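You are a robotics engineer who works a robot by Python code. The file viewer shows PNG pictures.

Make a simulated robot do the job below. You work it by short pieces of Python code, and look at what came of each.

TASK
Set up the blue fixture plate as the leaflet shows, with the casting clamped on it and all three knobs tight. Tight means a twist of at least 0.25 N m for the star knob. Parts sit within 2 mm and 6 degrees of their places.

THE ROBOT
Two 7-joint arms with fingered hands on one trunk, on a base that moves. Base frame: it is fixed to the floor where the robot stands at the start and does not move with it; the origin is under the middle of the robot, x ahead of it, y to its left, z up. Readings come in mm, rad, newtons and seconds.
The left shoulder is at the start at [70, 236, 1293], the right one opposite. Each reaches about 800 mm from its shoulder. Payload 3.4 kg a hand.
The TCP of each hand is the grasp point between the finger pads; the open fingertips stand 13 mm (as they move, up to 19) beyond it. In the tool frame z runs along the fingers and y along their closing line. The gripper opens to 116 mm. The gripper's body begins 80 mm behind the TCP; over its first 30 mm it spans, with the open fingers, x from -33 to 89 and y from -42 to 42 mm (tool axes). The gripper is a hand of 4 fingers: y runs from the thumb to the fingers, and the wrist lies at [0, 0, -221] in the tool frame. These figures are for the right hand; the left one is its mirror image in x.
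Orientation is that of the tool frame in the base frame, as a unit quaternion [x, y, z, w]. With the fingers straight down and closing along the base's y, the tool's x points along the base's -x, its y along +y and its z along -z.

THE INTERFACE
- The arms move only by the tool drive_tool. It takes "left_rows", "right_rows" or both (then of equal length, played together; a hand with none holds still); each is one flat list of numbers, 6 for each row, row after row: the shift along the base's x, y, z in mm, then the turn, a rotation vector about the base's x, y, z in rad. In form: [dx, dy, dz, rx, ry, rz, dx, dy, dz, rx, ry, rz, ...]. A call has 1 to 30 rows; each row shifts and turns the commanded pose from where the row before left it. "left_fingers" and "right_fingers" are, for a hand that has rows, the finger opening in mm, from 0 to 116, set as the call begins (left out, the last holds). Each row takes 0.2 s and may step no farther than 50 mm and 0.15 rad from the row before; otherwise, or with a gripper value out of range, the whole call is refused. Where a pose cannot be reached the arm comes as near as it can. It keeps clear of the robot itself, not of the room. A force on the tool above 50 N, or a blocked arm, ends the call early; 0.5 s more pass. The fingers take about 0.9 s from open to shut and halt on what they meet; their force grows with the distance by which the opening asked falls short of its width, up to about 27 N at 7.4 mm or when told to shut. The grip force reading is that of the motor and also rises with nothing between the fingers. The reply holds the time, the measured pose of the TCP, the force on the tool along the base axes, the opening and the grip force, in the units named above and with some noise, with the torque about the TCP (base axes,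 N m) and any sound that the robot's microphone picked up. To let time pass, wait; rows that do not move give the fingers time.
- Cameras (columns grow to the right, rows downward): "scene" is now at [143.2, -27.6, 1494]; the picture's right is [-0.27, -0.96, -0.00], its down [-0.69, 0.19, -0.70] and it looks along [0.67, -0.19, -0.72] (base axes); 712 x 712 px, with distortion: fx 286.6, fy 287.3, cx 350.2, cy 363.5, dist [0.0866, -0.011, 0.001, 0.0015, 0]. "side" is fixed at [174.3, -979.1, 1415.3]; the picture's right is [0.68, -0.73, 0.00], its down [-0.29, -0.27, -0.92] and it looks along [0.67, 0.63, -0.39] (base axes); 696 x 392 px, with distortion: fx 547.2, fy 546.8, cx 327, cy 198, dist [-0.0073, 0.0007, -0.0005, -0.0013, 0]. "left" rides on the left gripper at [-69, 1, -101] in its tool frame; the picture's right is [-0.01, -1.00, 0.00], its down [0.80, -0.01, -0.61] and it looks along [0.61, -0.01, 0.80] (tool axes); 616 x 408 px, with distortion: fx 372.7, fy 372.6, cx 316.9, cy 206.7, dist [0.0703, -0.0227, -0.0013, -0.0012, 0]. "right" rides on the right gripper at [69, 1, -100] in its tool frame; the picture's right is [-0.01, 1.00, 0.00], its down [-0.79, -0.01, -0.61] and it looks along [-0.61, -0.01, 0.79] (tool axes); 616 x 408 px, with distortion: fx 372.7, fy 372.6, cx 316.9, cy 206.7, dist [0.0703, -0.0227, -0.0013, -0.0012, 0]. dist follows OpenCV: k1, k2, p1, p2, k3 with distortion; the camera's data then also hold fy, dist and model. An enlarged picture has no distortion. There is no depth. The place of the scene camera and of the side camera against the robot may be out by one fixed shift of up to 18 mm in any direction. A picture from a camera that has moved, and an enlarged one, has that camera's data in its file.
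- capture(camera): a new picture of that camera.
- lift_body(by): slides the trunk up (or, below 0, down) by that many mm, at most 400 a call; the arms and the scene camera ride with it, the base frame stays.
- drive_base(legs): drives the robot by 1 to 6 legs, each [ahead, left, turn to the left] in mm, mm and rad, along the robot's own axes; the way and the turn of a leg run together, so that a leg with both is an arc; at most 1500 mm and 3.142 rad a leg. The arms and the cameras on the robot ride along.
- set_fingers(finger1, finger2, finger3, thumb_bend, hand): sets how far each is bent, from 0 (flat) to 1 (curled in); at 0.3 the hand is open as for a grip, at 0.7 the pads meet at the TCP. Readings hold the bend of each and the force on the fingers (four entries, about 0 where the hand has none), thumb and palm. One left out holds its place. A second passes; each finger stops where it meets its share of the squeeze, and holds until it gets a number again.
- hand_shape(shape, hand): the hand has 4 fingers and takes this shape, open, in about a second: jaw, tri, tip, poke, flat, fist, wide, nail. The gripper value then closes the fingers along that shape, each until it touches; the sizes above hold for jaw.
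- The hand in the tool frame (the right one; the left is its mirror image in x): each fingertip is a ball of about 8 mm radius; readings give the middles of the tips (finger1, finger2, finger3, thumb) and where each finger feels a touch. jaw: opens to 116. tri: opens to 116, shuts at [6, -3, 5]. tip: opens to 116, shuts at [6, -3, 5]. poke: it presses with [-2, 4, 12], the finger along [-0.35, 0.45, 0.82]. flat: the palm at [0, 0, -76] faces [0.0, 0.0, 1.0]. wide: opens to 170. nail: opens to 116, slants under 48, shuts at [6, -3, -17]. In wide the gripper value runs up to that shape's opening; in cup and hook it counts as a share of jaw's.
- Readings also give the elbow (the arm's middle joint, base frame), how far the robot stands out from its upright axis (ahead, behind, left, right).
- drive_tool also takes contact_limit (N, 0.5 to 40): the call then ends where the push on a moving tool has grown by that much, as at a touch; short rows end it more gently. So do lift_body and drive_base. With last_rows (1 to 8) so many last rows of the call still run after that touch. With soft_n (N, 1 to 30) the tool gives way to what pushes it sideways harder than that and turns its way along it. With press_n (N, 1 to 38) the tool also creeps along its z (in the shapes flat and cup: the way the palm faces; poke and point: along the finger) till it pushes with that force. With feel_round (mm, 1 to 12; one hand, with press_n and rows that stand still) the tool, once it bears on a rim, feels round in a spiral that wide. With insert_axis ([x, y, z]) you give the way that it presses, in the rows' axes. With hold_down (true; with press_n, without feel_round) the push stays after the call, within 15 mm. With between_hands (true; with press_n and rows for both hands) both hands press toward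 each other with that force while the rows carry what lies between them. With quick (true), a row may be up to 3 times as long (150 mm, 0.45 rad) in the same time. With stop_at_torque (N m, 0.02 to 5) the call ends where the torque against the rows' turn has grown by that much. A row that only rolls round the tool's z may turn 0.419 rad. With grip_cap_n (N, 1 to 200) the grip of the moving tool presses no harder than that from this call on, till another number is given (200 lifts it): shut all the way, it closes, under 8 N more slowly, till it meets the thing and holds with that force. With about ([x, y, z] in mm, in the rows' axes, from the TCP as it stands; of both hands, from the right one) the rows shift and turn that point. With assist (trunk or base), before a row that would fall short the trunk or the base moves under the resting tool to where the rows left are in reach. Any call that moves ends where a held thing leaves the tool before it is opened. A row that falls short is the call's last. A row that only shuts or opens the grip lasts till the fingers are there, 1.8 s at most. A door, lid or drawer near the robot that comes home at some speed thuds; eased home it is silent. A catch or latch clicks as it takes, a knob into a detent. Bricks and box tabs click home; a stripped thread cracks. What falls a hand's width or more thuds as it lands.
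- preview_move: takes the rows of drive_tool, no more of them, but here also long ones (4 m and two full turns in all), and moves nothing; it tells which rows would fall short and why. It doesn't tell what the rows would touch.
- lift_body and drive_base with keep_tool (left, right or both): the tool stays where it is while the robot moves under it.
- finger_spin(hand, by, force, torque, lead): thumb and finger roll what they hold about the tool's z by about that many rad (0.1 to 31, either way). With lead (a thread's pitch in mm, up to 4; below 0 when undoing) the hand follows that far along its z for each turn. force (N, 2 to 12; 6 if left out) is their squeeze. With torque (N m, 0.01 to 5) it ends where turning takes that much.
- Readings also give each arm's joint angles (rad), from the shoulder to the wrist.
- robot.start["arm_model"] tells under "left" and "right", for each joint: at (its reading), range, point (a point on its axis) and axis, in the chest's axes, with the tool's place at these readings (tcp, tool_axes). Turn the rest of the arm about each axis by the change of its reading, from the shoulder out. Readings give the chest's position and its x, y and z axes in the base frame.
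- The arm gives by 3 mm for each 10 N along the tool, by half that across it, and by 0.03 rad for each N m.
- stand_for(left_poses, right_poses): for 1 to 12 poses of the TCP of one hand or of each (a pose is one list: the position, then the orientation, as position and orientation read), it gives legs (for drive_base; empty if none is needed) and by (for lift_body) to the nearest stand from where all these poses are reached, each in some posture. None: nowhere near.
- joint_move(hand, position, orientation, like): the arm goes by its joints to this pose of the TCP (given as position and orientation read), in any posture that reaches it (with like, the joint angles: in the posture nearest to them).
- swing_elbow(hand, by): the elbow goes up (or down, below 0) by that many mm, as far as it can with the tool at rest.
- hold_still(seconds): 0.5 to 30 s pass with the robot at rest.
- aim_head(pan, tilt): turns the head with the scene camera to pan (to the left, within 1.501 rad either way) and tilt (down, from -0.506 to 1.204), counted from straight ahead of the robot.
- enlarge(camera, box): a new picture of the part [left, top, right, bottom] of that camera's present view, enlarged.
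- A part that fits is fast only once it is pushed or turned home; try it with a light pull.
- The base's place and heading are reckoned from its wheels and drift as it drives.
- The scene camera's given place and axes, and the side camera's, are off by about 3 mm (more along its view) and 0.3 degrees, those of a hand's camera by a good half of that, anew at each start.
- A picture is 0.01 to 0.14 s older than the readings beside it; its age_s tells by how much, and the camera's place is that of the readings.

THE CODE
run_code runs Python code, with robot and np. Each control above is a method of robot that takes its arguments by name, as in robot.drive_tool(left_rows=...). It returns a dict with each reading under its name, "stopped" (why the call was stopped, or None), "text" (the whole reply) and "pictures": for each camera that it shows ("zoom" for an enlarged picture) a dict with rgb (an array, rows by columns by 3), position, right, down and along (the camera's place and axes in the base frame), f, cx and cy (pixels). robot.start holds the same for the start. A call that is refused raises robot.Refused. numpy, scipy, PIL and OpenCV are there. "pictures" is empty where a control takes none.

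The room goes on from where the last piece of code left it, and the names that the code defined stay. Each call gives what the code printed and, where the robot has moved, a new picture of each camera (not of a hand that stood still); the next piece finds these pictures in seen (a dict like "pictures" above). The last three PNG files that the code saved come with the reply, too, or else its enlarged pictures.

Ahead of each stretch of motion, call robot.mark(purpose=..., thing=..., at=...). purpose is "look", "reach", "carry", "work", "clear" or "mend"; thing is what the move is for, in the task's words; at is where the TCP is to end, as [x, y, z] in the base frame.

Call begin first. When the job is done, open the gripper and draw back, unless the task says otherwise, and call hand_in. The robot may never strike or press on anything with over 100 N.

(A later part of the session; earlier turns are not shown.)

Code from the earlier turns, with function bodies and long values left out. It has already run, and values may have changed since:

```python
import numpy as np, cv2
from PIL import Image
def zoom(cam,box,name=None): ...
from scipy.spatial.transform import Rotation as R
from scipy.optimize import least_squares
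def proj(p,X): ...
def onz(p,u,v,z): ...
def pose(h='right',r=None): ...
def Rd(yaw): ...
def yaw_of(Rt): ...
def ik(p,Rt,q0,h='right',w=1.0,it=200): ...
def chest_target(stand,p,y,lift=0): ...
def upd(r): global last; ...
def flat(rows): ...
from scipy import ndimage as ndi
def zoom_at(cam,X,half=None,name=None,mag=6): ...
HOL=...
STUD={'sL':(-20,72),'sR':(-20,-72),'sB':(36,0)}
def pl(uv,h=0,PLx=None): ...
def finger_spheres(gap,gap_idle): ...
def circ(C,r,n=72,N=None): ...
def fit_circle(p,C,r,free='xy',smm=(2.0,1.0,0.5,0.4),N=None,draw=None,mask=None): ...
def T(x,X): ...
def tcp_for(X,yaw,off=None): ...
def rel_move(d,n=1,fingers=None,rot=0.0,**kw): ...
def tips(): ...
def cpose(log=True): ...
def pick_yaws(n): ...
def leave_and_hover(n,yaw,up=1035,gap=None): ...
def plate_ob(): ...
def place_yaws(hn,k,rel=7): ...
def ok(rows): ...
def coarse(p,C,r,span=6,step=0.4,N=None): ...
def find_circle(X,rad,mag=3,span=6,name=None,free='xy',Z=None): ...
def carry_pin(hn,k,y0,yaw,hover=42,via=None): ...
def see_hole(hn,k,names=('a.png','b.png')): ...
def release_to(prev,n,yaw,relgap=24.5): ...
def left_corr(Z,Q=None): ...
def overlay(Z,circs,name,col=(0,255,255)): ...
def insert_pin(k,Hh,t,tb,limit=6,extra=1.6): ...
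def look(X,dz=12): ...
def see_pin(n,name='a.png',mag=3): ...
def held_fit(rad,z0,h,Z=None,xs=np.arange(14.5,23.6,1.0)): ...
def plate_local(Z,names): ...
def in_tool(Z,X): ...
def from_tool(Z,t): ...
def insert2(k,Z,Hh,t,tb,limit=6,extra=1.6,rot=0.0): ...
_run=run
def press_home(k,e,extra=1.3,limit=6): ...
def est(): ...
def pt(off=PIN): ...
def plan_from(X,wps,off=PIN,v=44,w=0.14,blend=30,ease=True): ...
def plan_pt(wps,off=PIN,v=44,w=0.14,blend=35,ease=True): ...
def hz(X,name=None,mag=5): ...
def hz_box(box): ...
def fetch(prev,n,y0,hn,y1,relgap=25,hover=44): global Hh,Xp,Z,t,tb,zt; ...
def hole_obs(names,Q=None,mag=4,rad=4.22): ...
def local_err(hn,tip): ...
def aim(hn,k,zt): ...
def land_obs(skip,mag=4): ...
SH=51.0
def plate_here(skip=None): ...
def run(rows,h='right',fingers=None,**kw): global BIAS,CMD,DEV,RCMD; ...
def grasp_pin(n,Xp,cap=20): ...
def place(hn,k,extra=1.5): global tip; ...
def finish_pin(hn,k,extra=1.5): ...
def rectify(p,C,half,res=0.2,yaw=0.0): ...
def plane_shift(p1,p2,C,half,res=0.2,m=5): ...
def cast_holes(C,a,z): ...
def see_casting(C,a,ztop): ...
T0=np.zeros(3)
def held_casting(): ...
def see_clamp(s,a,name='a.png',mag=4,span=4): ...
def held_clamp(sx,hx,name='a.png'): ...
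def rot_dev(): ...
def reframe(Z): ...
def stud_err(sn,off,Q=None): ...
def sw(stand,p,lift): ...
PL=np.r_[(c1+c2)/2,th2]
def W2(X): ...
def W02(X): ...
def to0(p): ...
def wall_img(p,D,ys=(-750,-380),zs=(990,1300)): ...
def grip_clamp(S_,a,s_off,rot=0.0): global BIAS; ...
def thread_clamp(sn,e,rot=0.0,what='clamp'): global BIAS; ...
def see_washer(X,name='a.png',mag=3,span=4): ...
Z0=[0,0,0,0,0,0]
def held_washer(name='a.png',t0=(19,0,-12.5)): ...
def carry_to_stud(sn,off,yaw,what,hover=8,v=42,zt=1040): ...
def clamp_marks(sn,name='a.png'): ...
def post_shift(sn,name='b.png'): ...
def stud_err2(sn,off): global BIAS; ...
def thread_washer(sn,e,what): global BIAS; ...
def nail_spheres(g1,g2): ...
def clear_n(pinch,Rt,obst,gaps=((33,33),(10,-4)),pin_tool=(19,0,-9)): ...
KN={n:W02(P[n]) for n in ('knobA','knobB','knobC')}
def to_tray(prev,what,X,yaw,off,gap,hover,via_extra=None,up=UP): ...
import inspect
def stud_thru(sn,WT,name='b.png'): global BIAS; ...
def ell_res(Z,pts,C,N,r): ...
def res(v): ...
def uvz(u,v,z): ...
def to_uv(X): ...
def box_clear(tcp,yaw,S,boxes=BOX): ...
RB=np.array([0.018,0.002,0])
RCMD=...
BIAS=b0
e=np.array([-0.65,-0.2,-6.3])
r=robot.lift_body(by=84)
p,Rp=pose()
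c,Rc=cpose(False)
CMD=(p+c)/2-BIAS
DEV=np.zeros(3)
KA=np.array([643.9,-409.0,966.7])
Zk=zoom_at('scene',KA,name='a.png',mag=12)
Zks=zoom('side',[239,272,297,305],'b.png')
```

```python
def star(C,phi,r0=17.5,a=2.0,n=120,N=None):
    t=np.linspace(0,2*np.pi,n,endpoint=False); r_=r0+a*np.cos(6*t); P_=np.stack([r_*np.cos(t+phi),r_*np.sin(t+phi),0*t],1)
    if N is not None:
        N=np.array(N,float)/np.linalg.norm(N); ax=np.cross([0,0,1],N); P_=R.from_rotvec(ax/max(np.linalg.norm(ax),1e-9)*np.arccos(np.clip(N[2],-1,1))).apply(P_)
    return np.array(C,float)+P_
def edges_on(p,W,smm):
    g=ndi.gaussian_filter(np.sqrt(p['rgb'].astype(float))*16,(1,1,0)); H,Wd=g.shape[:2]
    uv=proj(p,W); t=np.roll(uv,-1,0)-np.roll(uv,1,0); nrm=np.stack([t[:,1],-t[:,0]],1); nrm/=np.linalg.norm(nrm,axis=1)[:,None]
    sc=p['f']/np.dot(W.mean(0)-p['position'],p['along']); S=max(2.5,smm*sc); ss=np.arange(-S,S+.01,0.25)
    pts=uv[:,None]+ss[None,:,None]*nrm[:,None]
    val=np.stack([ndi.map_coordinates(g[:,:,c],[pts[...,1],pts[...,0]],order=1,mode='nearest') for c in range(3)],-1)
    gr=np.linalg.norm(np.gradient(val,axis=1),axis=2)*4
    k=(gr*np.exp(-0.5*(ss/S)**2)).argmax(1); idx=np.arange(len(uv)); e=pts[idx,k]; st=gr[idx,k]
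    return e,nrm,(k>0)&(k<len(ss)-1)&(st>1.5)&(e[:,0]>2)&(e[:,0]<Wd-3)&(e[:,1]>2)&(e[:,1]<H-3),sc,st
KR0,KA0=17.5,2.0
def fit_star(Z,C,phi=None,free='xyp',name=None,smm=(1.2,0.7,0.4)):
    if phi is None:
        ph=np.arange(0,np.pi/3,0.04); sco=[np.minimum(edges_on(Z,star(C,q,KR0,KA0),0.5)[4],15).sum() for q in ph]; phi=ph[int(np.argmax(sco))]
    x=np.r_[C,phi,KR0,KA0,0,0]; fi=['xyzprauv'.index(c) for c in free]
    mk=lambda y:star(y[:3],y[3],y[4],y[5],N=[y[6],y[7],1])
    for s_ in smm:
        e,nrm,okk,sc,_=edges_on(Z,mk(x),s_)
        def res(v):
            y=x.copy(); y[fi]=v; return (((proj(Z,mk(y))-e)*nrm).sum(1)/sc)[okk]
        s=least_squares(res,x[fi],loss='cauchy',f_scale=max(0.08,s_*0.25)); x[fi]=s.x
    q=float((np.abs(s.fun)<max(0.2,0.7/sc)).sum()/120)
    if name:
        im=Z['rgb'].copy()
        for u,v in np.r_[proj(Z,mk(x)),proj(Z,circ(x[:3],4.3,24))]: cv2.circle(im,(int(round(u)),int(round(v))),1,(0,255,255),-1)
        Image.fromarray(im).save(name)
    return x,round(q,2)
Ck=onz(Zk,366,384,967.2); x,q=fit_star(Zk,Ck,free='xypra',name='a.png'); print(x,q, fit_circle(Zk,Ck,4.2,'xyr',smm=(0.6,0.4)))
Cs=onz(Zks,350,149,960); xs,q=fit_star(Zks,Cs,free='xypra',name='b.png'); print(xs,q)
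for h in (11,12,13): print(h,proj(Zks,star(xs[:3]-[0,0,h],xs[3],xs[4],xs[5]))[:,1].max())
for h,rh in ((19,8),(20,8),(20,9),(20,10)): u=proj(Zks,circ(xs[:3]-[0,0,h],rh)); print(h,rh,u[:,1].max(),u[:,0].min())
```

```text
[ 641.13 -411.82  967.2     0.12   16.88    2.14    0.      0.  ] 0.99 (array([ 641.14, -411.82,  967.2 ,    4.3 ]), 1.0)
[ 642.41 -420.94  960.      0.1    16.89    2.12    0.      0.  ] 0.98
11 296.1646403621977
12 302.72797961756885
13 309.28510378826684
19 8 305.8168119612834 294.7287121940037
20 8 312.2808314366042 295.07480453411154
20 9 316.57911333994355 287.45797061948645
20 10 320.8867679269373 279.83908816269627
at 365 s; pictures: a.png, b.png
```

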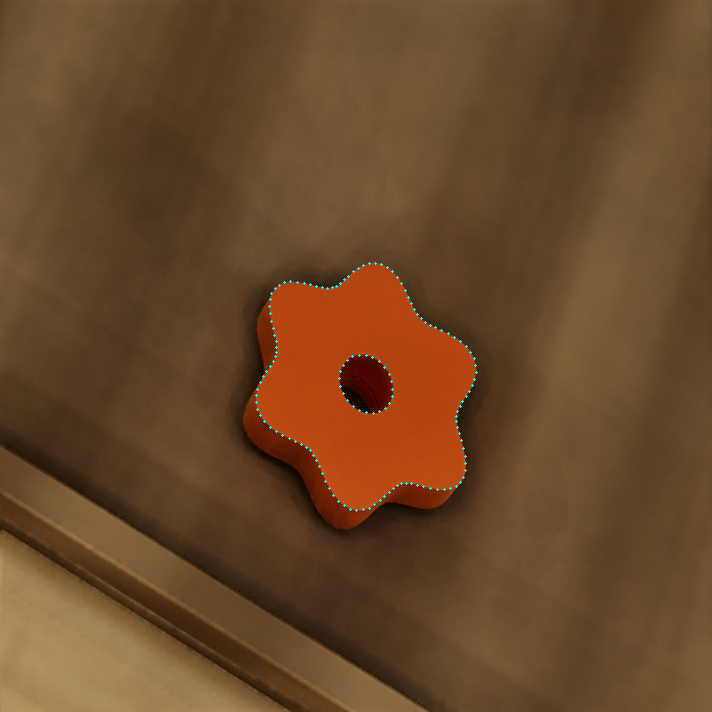

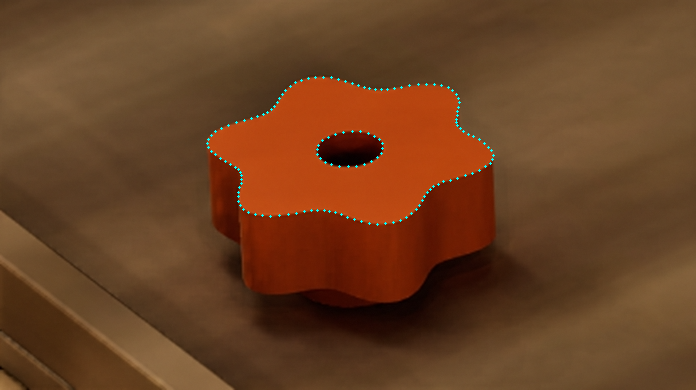

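```python
KR0,KA0,KHT=16.88,2.13,19.2
def ycontact(d):
    O=star([0,0,0],d,KR0,KA0,720)[:,:2]
    for y in np.arange(28,5,-0.05):
        if np.hypot(O[:,0]-19,O[:,1]-y).min()<8: return round(y,1)
print([(a,ycontact(np.radians(a))) for a in range(0,60,5)])
YK=5.87
rows=plan_pt([(uvz(45,-200,1030),4.6),(np.r_[KA[:2],1003],5.7),(np.r_[KA[:2],KA[2]+27],YK)],off=T0,v=16,blend=30); rows[:3,3:]-=RB/3; print(len(rows),ok(rows))
print(robot.preview_move(right_rows=flat(rows))['text'])
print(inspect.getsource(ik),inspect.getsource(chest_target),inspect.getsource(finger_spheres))
```

```text
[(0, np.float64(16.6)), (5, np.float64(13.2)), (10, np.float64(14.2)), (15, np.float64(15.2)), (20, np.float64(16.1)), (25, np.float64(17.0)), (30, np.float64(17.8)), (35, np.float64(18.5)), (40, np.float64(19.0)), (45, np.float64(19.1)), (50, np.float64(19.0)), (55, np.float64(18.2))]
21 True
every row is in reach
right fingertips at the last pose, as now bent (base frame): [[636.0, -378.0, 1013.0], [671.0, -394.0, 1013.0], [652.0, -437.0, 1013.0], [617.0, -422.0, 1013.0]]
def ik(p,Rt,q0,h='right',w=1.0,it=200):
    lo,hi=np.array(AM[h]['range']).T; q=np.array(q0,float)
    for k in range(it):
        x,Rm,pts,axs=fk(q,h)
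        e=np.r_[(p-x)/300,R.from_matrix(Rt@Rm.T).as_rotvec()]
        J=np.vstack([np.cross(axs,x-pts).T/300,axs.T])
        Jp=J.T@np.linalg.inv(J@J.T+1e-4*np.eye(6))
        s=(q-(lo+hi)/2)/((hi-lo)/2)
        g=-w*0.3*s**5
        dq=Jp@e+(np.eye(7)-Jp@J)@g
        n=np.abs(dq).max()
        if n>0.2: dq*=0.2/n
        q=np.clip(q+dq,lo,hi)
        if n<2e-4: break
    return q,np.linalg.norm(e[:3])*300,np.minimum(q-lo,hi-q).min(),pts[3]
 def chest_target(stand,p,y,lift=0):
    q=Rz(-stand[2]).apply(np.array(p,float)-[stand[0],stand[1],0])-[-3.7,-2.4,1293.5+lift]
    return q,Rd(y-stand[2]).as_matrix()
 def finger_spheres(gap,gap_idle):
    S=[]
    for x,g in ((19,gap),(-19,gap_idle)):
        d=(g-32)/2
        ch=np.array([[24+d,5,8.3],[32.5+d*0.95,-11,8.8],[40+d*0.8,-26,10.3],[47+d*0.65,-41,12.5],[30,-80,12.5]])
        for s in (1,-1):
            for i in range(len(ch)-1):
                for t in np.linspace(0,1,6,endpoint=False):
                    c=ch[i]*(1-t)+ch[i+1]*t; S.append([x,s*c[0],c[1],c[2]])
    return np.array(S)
at 365 s; pictures: scene, side
```

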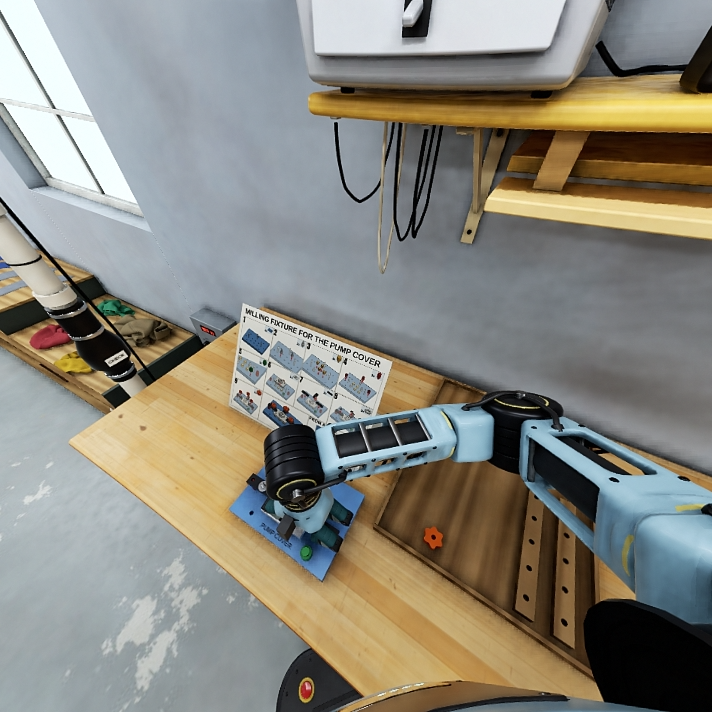

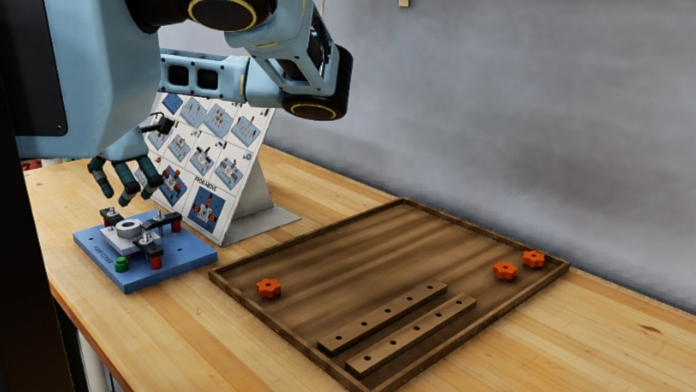

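```python
robot.mark(purpose='reach',thing='first star knob',at=[float(v) for v in KA])
r=upd(robot.hand_shape(shape='jaw',hand='right'))
r=run(rows,fingers=31); RCMD=Rd(YK); tips(); print(r['right_joint angles'])
def see_knob(X,phi=None,name='a.png',mag=2.2):
    Z=hz(X,mag=mag); C=coarse(Z,X,4.3,6)
    x,q=fit_star(Z,C,phi,free='xyp',name=name); xz,qz=fit_star(Z,x[:3],x[3],free='xyzp',smm=(0.5,0.4))
    h=fit_circle(Z,x[:3],4.3,'xy',smm=(0.6,0.4))
    print('knob',x[:4],q,'free z',xz[:4],qz,'hole',h,'in tool',in_tool(Z,x[:3]),'phase',round(np.degrees(x[3]-yaw_of(RCMD))%60,1)); return x[:3],x[3],q
Kp,phi,q=see_knob(KA,0.11); print(DEV)
```

```text
t 370.2 p [ 645.1 -407.7  994.5] yaw -0.419 tilt [ 0. 10.] F [0.2, -0.7, -0.5] T [-0.02, -0.03, 0.02] gap 30.7 gf 0.1 stop None
    {"right joints allow a turn about the tool's z of": [5.411, -0.873]}
     dev [1.06 1.07 0.33] rot [-6.  8. -6.] bias [ 0.44  0.59 -2.24]
tips [[20.3, 23.7, 4.0], [-18.8, 23.0, 4.3], [-18.9, -23.2, 4.9], [18.8, -23.5, 4.9]] ff [0.1, 0.1, 0.0, 0.1, 0.1, 0.1] bend [0.59, 0.59, 0.59, 0.6]
[1.204, 1.197, -2.056, 2.332, -2.307, 1.107, -2.227]
knob [ 639.99 -409.1   966.7     0.13] 0.95 free z [ 640.13 -409.16  966.38    0.13] 0.96 hole (array([ 639.98, -409.09,  966.7 ,    4.3 ]), 1.0) in tool [ 3.63 -1.91 27.06] phase 30.9
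[1.06 1.07 0.33]
at 370 s; pictures: scene, right, side, a.png
```

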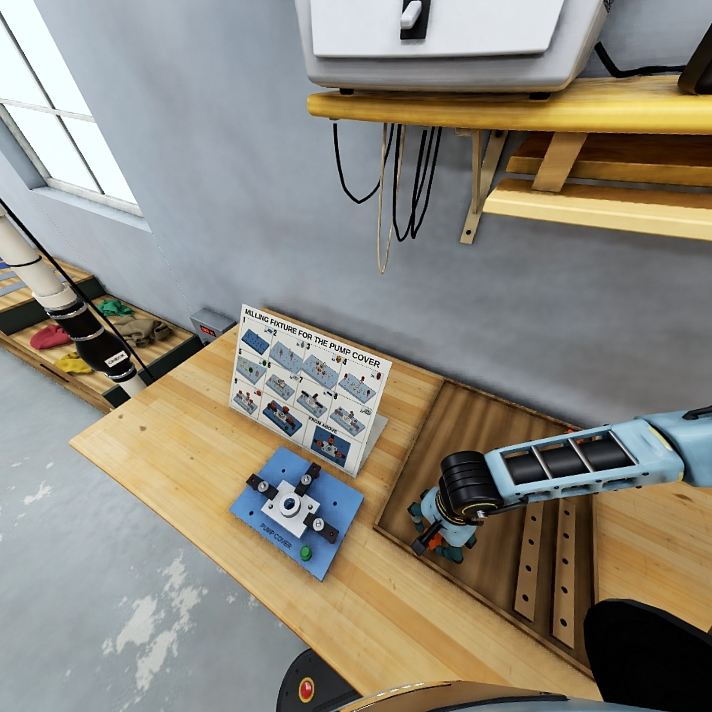

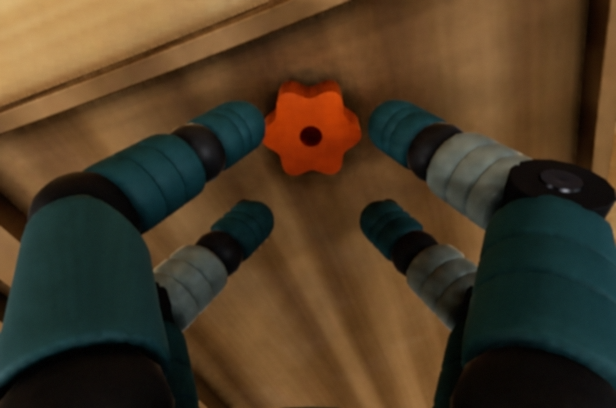

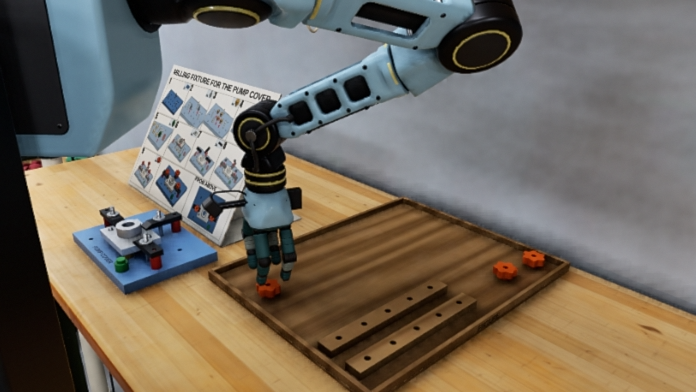

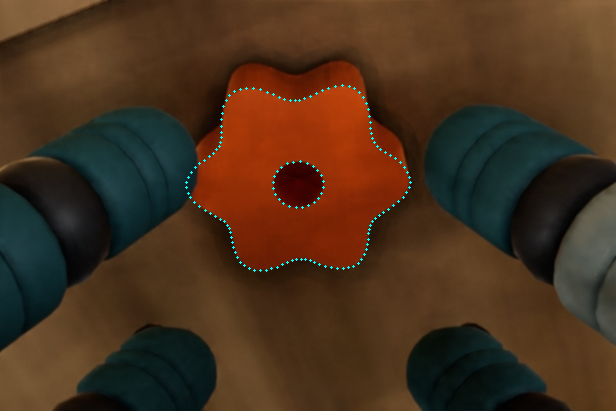

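```python
Zr=reframe(zoom('right',[100,0,400,199],'a.png'))
full=reframe(dict(robot.capture(camera='right')['pictures']['right']))
g=cv2.cvtColor(full['rgb'],cv2.COLOR_RGB2GRAY).astype(float)
for u in (100,180,260):
    col=g[:,u-2:u+3].mean(1); print(u,np.round(col[max(0,int(133-u*0.38)-32):int(133-u*0.38)+12]).astype(int),max(0,int(133-u*0.38)-32))
for u,v in ((0,133),(175,68),(345,2)):
    X=onz(full,u,v,959.6); print(to_uv(X),Rd(YK).inv().apply(X-Kp))
print(to_uv(Kp),[to_uv(Kp+Rd(YK).apply([19,y,5])) for y in (23.5,-23.5)])
```

```text
100 [107 104 101  98  92  81  68  60  57  55  56  62  75  85  86  85  84  84  85  86  87  87  87  88  89  88  90  89  90  90  91  91  86  74  59  52  53  55  57
  59  61  62  66  68] 63
180 [ 96  93  91  88  82  70  59  52  50  54  61  74  89 101 105 104 102 103 104 104 105 106 106 106 106 105 106 106 105 106 106 105 104  97  81  59  41  32  30
  31  31  31  32  33] 32
260 [98 91 78 64 58 62 64 64 64 70 80 85 85 82 81 81 82 82 83 83 84 84 85 85 85 86 85 85 85 85 86 85 81 68 51 37 29 27 27 27 28 29 31 33] 2
[  44.46 -386.55] [  -2.12 -118.5     7.1 ]
[  44.35 -310.76] [ 22.75 -46.91   7.1 ]
[  44.67 -248.85] [42.67 11.7   7.1 ]
[  81.18 -273.85] [array([  70.9 , -245.44]), array([  55.55, -289.86])]
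at 370 s; pictures: a.png
```

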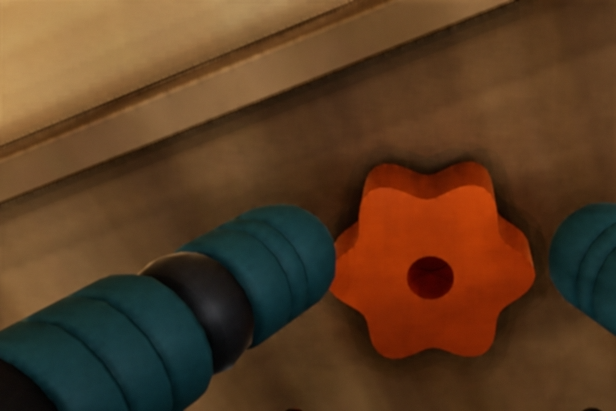

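```python
G=Kp+0.5*DEV
d=G-est()[0]
rows=[[d[0]*0.7,d[1]*0.7,-4,0,0,0.008],[d[0]*0.3,d[1]*0.3,-8,0,0,0.008],[0,0,-8,0,0,0],[0,0,d[2]+20+2,0,0,0],[0,0,-2,0,0,0]]
r=run(rows); tips()
Kp,phi,q=see_knob(Kp,phi); print('lat',Kp-est()[0],DEV)
zoom_at('side',Kp+[0,15,5],name='b.png')
```

```text
t 371.5 p [ 641.2 -409.1  967.8] yaw -0.397 tilt [-2. 11.] F [0.0, 0.8, -0.5] T [-0.04, 0.02, 0.02] gap 30.7 gf 0.1 stop None
    {"right joints allow a turn about the tool's z of": [5.411, -1.047]}
     dev [0.4  0.11 0.8 ] rot [11.  2.  0.] bias [ 0.52  0.61 -2.1 ]
tips [[20.3, 23.7, 4.0], [-18.8, 23.0, 4.3], [-18.9, -23.2, 4.9], [18.8, -23.5, 4.9]] ff [0.0, 0.0, 0.1, 0.0, 0.0, 0.0] bend [0.59, 0.59, 0.59, 0.6]
knob [ 640.87 -408.04  966.7     0.12] 0.96 free z [ 641.09 -408.13  966.35    0.12] 0.97 hole (array([ 640.89, -408.01,  966.7 ,    4.3 ]), 1.0) in tool [-0.05  0.57  0.31] phase 29.8
lat [ 0.27  0.5  -0.31] [0.4  0.11 0.8 ]
at 372 s; pictures: scene, right, side, a.png, b.png
```

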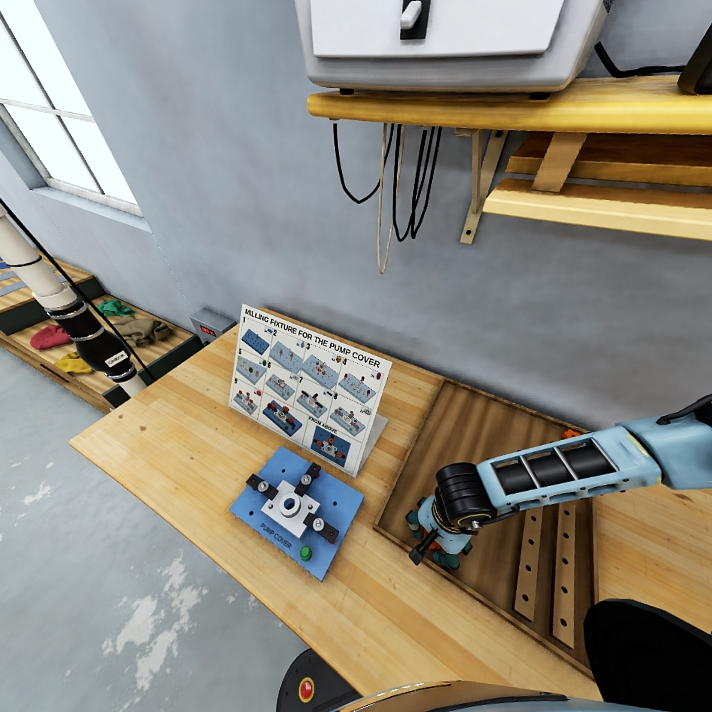

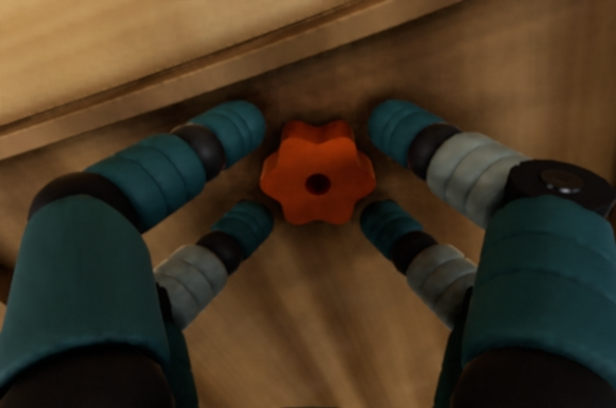

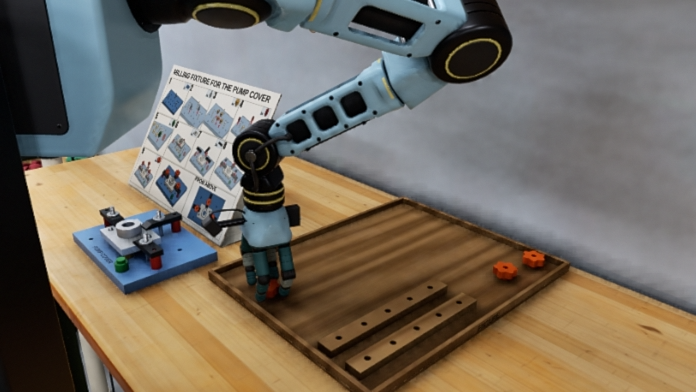

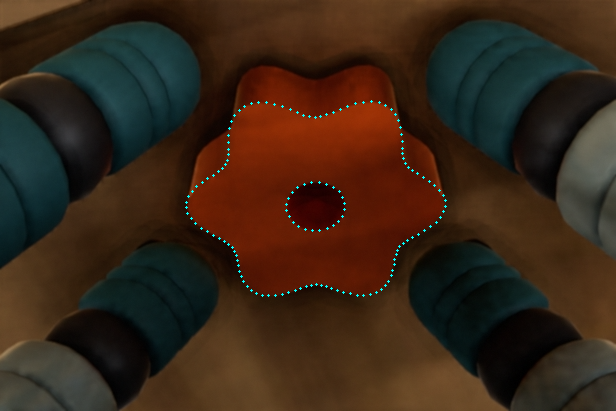

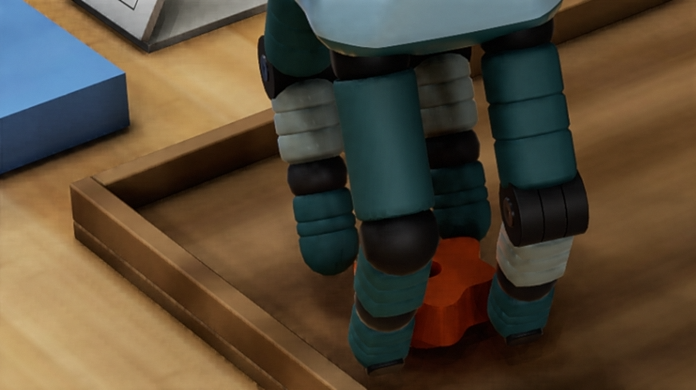

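```python
r=run([[0.2,0.4,0,0,0,0],Z0,Z0],fingers=0,grip_cap_n=12); tips()
def held_knob(name='a.png',t0=(0,0,0),ph=None):
    p,Rt=est(); Z=hz(p+Rt.apply(t0),mag=2.2); X=from_tool(Z,t0); C=coarse(Z,X,4.3,4)
    x,q=fit_star(Z,C,None if ph is None else yaw_of(RCMD)+np.radians(ph),free='xyp'); x2,q2=fit_star(Z,x[:3],x[3],free='xyzpuv',smm=(0.6,0.4),name=name)
    N=np.array([x2[6],x2[7],1.]); N/=np.linalg.norm(N); ph=np.degrees(x2[3]-yaw_of(RCMD))%60
    t=in_tool(Z,x2[:3]); print('knob top in tool',t,'(flat fit',in_tool(Z,x[:3]),q,') q',q2,'normal',Z['Rt'].inv().apply(N).round(3),'phase',round(ph,1)); return t,Z['Rt'].inv().apply(N),ph
KT,KNn,ph=held_knob(ph=30)
```

```text
t 373.1 p [ 640.2 -407.9  967.6] yaw -0.394 tilt [-2. 11.] F [0.3, 0.8, 0.1] T [-0.03, -0.01, -0.01] gap 15.0 gf 12.3 stop None
    {'left_mean force': [-0.24, 0.1, 0.16], 'right_mean force': [0.17, -0.05, -0.01], 'right_touch': [[15.2, 11.2, 4.0], [-14.3, 11.2, 4.5], [-15.7, -9.8, 3.0], [15.2, -8.2, 4.2]], "right joints allow a turn about the tool's z of": [5.411, -1.047]}
     dev [-0.17  1.33  0.71] rot [11.  2.  3.] bias [ 0.49  0.85 -1.97]
tips [[18.8, 14.4, 4.2], [-18.9, 15.3, 4.5], [-19.5, -14.3, 3.7], [19.2, -12.6, 4.0]] ff [10.3, 10.3, 9.8, 0.0, 9.4, 0.0] bend [0.66, 0.65, 0.66, 0.66]
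knob top in tool [-0.18  0.6   0.95] (flat fit [0.42 0.58 0.  ] 0.82 ) q 0.84 normal [ 0.  0. -1.] phase 29.3
at 373 s; pictures: scene, right, side, a.png
```

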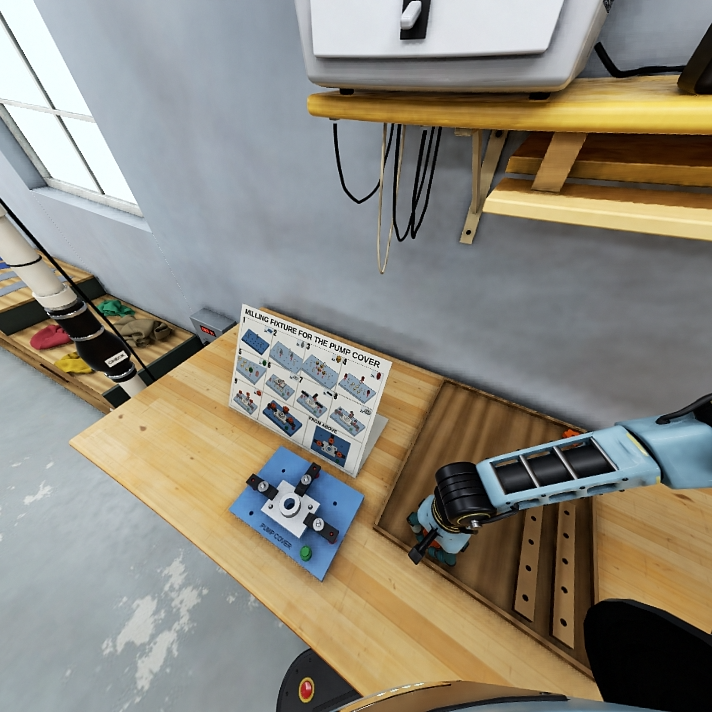

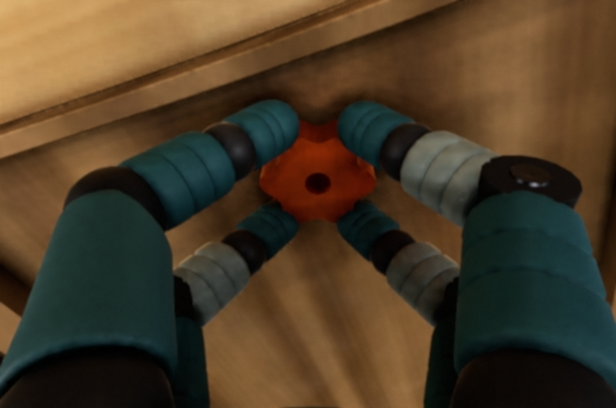

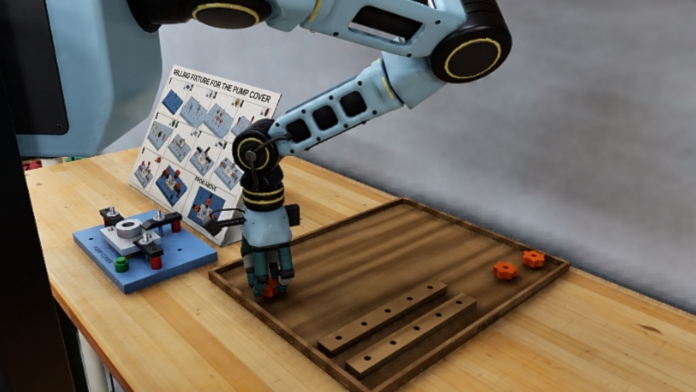

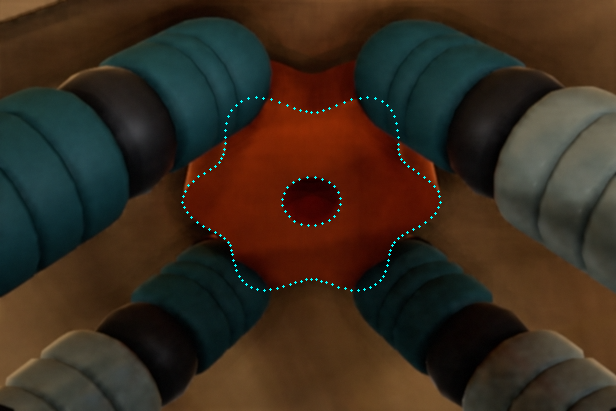

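```python
def star(C,phi,r0=17.5,a=2.0,n=120,N=None):
    t=np.linspace(0,2*np.pi,n,endpoint=False); r_=r0+a*np.cos(6*t); P_=np.stack([r_*np.cos(t+phi),r_*np.sin(t+phi),0*t],1)
    if N is not None: P_=R.from_rotvec([-N[1]/N[2],N[0]/N[2],0]).apply(P_)
    return np.array(C,float)+P_
KB=KT+[0,0,KHT]; SN1='sR'; Y1=6.5
St=pl(STUD[SN1],SH)
robot.mark(purpose='carry',thing='first star knob',at=[float(a) for a in tcp_for(St,Y1,KB)])
X0=pt(KB)
rows=plan_pt([(X0+[0,0,34],5.95),(uvz(5,-150,1034),6.4),(np.r_[St[:2],1038],Y1),(St+[0,0,12],Y1)],off=KB,v=34,blend=25); print(len(rows))
if ok(rows):
    r=run(rows); tips(); print(r['right_joint angles'])
    KT,KNn,ph=held_knob(t0=KT,ph=ph); KB=KT-KNn*KHT
    EXTRA=[('bore',(-20,0),42,11.35)]+[('w'+n,STUD[n],38,10.85) for n in STUD if n!=SN1]
    e=stud_err2(SN1,KB)
    zoom_at('side',St+[0,15,10],name='b.png'); zoom_at('left',St+[0,0,10],name='c.png')
```

```text
10
t 375.6 p [ 554.6 -200.  1044.3] yaw 0.214 tilt [-1. 10.] F [0.1, 0.7, 0.3] T [-0.01, -0.03, -0.02] gap 14.8 gf 12.1 stop None
    {'right_touch': [[15.1, 10.4, 3.8], [-14.7, 11.0, 4.2], [-14.9, -9.6, 4.6], [14.8, -8.8, 4.1]], "right joints allow a turn about the tool's z of": [6.283, -0.524]}
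     dev [-1.04  0.89  1.02] rot [10.  1. -2.] bias [ 0.3   1.   -1.79]
tips [[18.8, 14.4, 4.2], [-18.9, 15.3, 4.5], [-19.5, -14.3, 3.7], [18.3, -12.2, 3.6]] ff [11.7, 11.5, 10.9, 0.0, 10.5, 0.0] bend [0.66, 0.66, 0.66, 0.66]
[1.328, 0.363, -1.843, 1.939, -1.929, 1.319, -2.557]
knob top in tool [-0.57  0.52  1.65] (flat fit [-0.18  0.5   0.95] 0.83 ) q 0.82 normal [-0.01  0.   -1.  ] phase 28.8
[('post', [-0.9, 0.0], 1.0)]
stud err [ -1.01  -0.1  -12.2 ] DEV [-1.04  0.89  1.02]
at 376 s; pictures: scene, right, side, a.png, b.png, c.png
```

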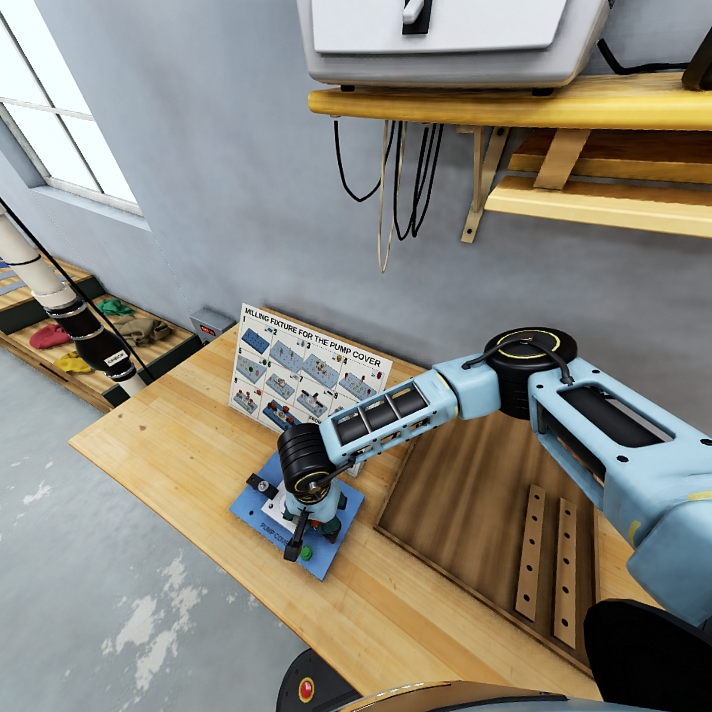

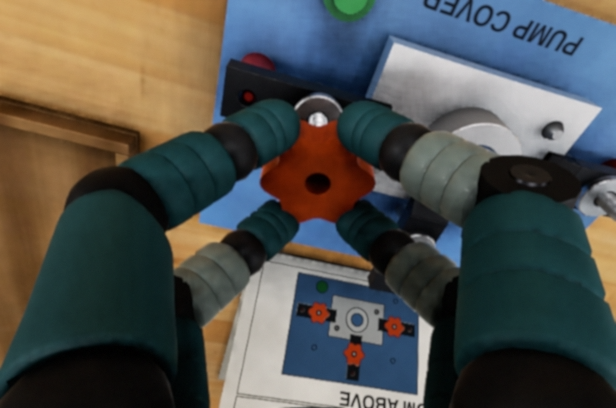

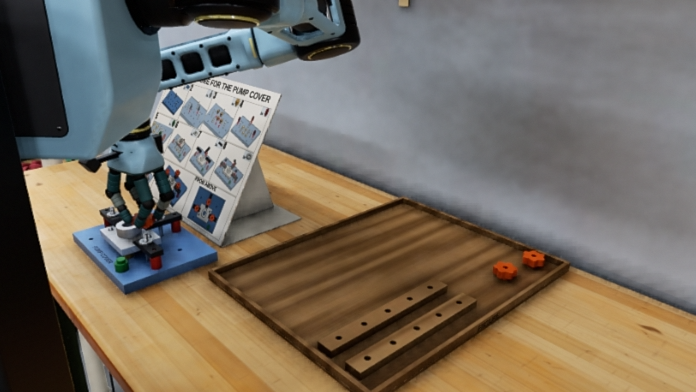

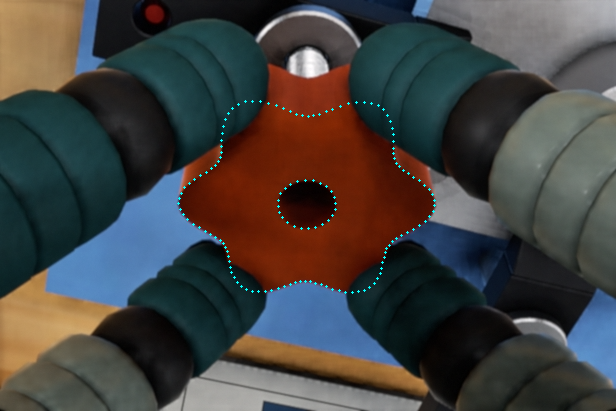

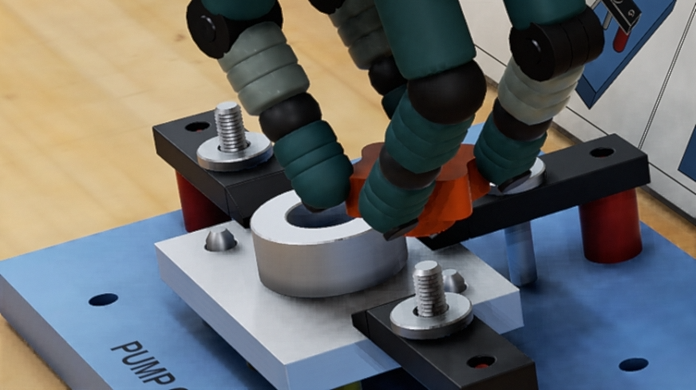

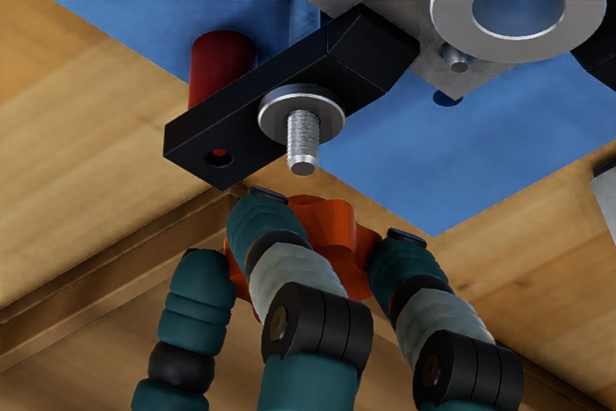

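```python
def knob_err(sn,KB,name='a.png'):
    global BIAS
    b0=BIAS.copy(); BIAS=BIAS+[0,0,0.7*DEV[2]]
    Xw=pl(STUD[sn],37.8); Z=hz(Xw,mag=6); im=Z['rgb'].copy(); uc=proj(Z,Xw)[0]; sc=Z['f']/np.dot(Xw-Z['position'],Z['along'])
    out={}
    for rad,lim in ((10.5,-4.5),(11,-4.5)):
        f=fit_circle(Z,Xw,rad,'xy',smm=(1.2,0.6,0.3),mask=lambda e:(e[:,1]<uc[1]+lim*sc),draw=im if rad==10.5 else None)
        if f: out[rad]=((f[0][:3]-Xw)[:2].round(2),f[1])
    B=pt(KB)
    for h in (38,44,50):
        for u,v in proj(Z,circ(np.r_[B[:2],PL[2]+h],4,24)): cv2.circle(im,(int(round(u)),int(round(v))),1,(255,0,0),-1)
    Image.fromarray(im).save(name); print('washer shift',out,'nominal e',pl(STUD[sn],SH)-B); BIAS=b0; return Z
Zk=knob_err(SN1,KB)
sh,q,sp,qp=post_shift(SN1); print(sh,q,sp,qp)
C,q,Z,im=find_circle(pl(HOL['f1'],0)+[0,0,0],4.2) if False else (None,)*4
```

```text
washer shift {10.5: (array([-1.02,  0.14]), 0.38), 11: (array([-0.55, -0.18]), 0.26)} nominal e [ -0.07  -0.12 -12.2 ]
[-1.41 -0.17  0.  ] 0.72 [-1.25  0.08  0.  ] 1.0
at 376 s; pictures: a.png, b.png
```

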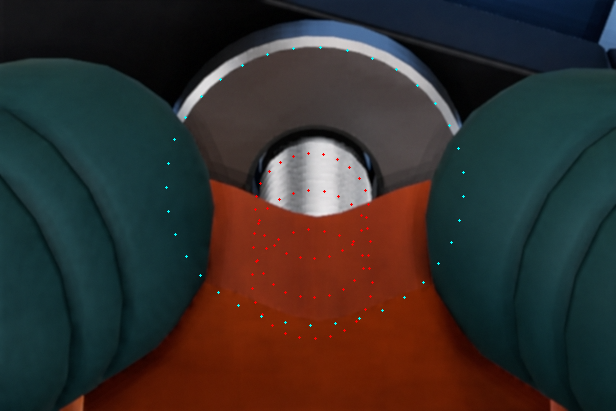

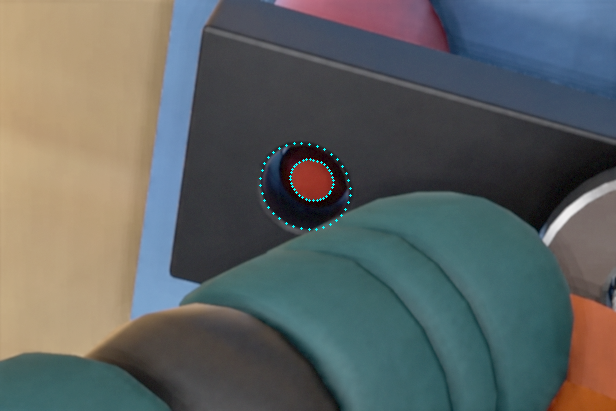

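```python
e=np.array([-1.1,0.0,-12.2])
r=rel_move(np.r_[e[:2]+0.4*DEV[:2],-9.2],2); tips()
KT,KNn,ph=held_knob(t0=KT,ph=ph); KB=KT-KNn*KHT
Zk=knob_err(SN1,KB); print(post_shift(SN1),DEV)
zoom_at('side',St+[0,15,10],name='b.png'); zoom_at('left',St+[0,0,10],name='c.png')
```

```text
t 376.6 p [ 554.  -199.6 1035.5] yaw 0.212 tilt [-1. 10.] F [-0.7, 0.1, 0.6] T [-0.03, 0.0, -0.01] gap 15.0 gf 12.1 stop None
    {'right_touch': [[15.3, 9.9, 4.4], [-15.1, 11.4, 4.6], [-15.3, -10.4, 4.4], [15.3, -9.0, 3.6]], "right joints allow a turn about the tool's z of": [6.109, -0.524]}
     dev [0.02 0.91 0.28] rot [10.  1. -4.] bias [ 0.31  1.17 -1.74]
tips [[18.8, 14.4, 4.2], [-18.9, 15.3, 4.5], [-19.5, -14.3, 3.7], [18.3, -12.2, 3.6]] ff [12.2, 12.1, 12.2, 0.1, 10.7, 0.1] bend [0.66, 0.66, 0.66, 0.66]
knob top in tool [-0.63  0.6   1.72] (flat fit [-0.59  0.6   1.65] 0.85 ) q 0.83 normal [-0.01  0.   -1.  ] phase 29.3
washer shift {10.5: (array([-1.3 ,  0.13]), 0.28), 11: (array([-0.76,  0.12]), 0.26)} nominal e [ 1.37 -0.73 -2.46]
(array([-1.19, -0.33,  0.  ]), 0.54, array([-2.22, -1.05,  0.  ]), 0.78) [0.02 0.91 0.28]
at 377 s; pictures: scene, right, side, a.png, b.png, c.png
```

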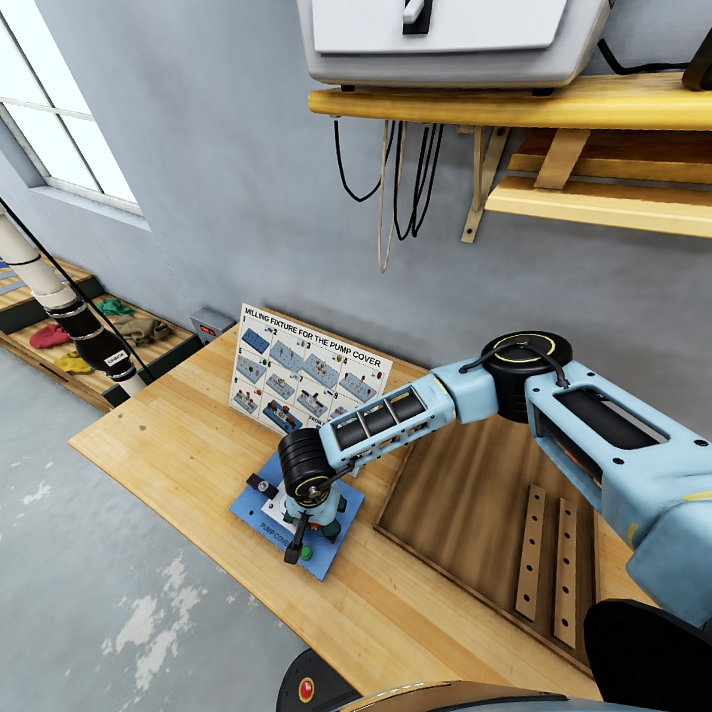

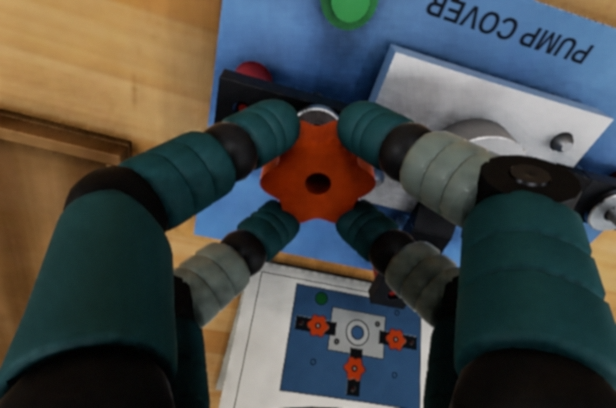

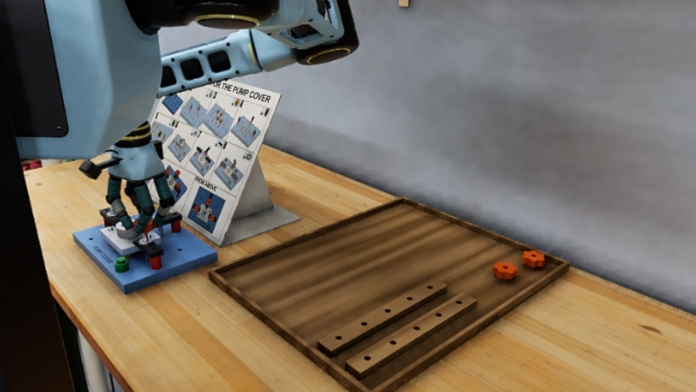

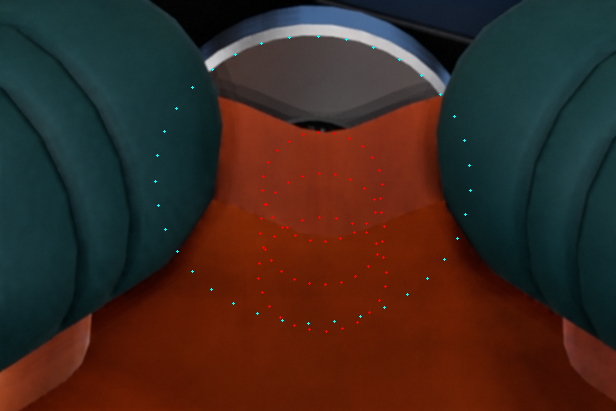

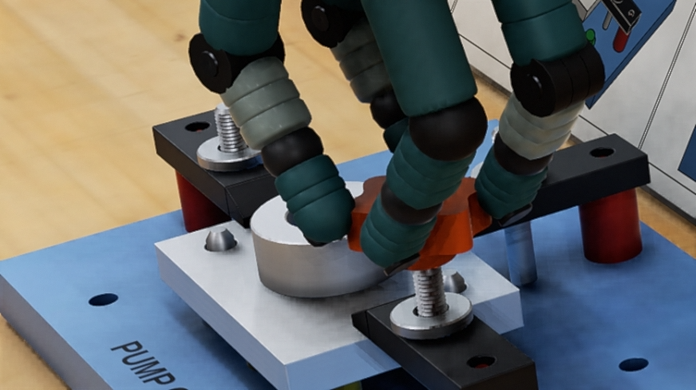

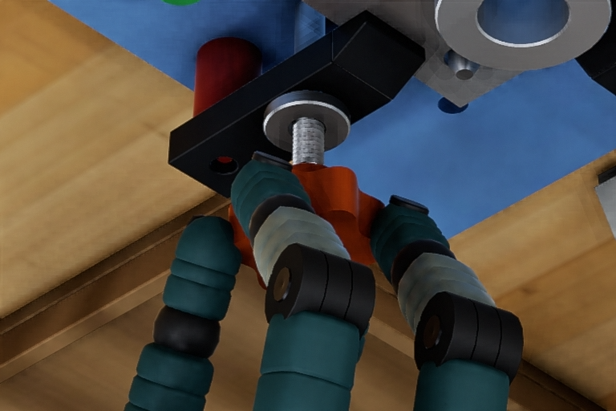

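```python
robot.mark(purpose='work',thing='set the first star knob on its stud',at=[float(v) for v in est()[0]+[0,0,-6]])
b0=BIAS.copy(); z0=pt(KB)[2]
r=run([[0.1,-0.45,-0.6,0,0,0]]+[[0,0,-1.2,0,0,0]]*12,contact_limit=3); tips(); BIAS=b0
KT,KNn,ph=held_knob(t0=KT,ph=ph); KB=KT-KNn*KHT
print('knob bottom above plate',pt(KB)[2]-PL[2],'went',z0-pt(KB)[2])
zoom_at('side',St+[0,15,10],name='b.png'); zoom_at('left',St+[0,0,10],name='c.png')
```

```text
t 378.5 p [ 553.1 -198.9 1030.9] yaw 0.212 tilt [-1. 10.] F [1.9, -1.2, -0.6] T [-0.02, -0.01, 0.01] gap 14.2 gf 12.0 stop stopped in row 7 (right hand): the force on the tool changed by as much as was asked; the commanded pose now lies on the row's line, as far along as the tool got
    {'right_touch': [[15.8, 10.4, 3.3], [-14.8, 10.9, 4.2], [-14.2, -9.9, 4.3], [14.7, -9.2, 4.5]], "right joints allow a turn about the tool's z of": [6.109, -0.524], 'stopped in row 7 (right hand)': "the force on the tool changed by as much as was asked; the commanded pose now lies on the row's line, as far along as the tool got"}
tips [[18.8, 14.4, 4.2], [-19.0, 13.9, 3.4], [-19.5, -14.3, 3.7], [19.1, -12.8, 4.0]] ff [11.8, 11.5, 13.7, 0.0, 10.4, 0.0] bend [0.66, 0.66, 0.66, 0.66]
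knob top in tool [-0.66  0.33  1.88] (flat fit [-0.55  0.32  1.72] 0.81 ) q 0.78 normal [ 0.    0.01 -1.  ] phase 29.4
knob bottom above plate 49.35346199625417 went 3.907987510007956
at 378 s; pictures: scene, right, side, a.png, b.png, c.png
```

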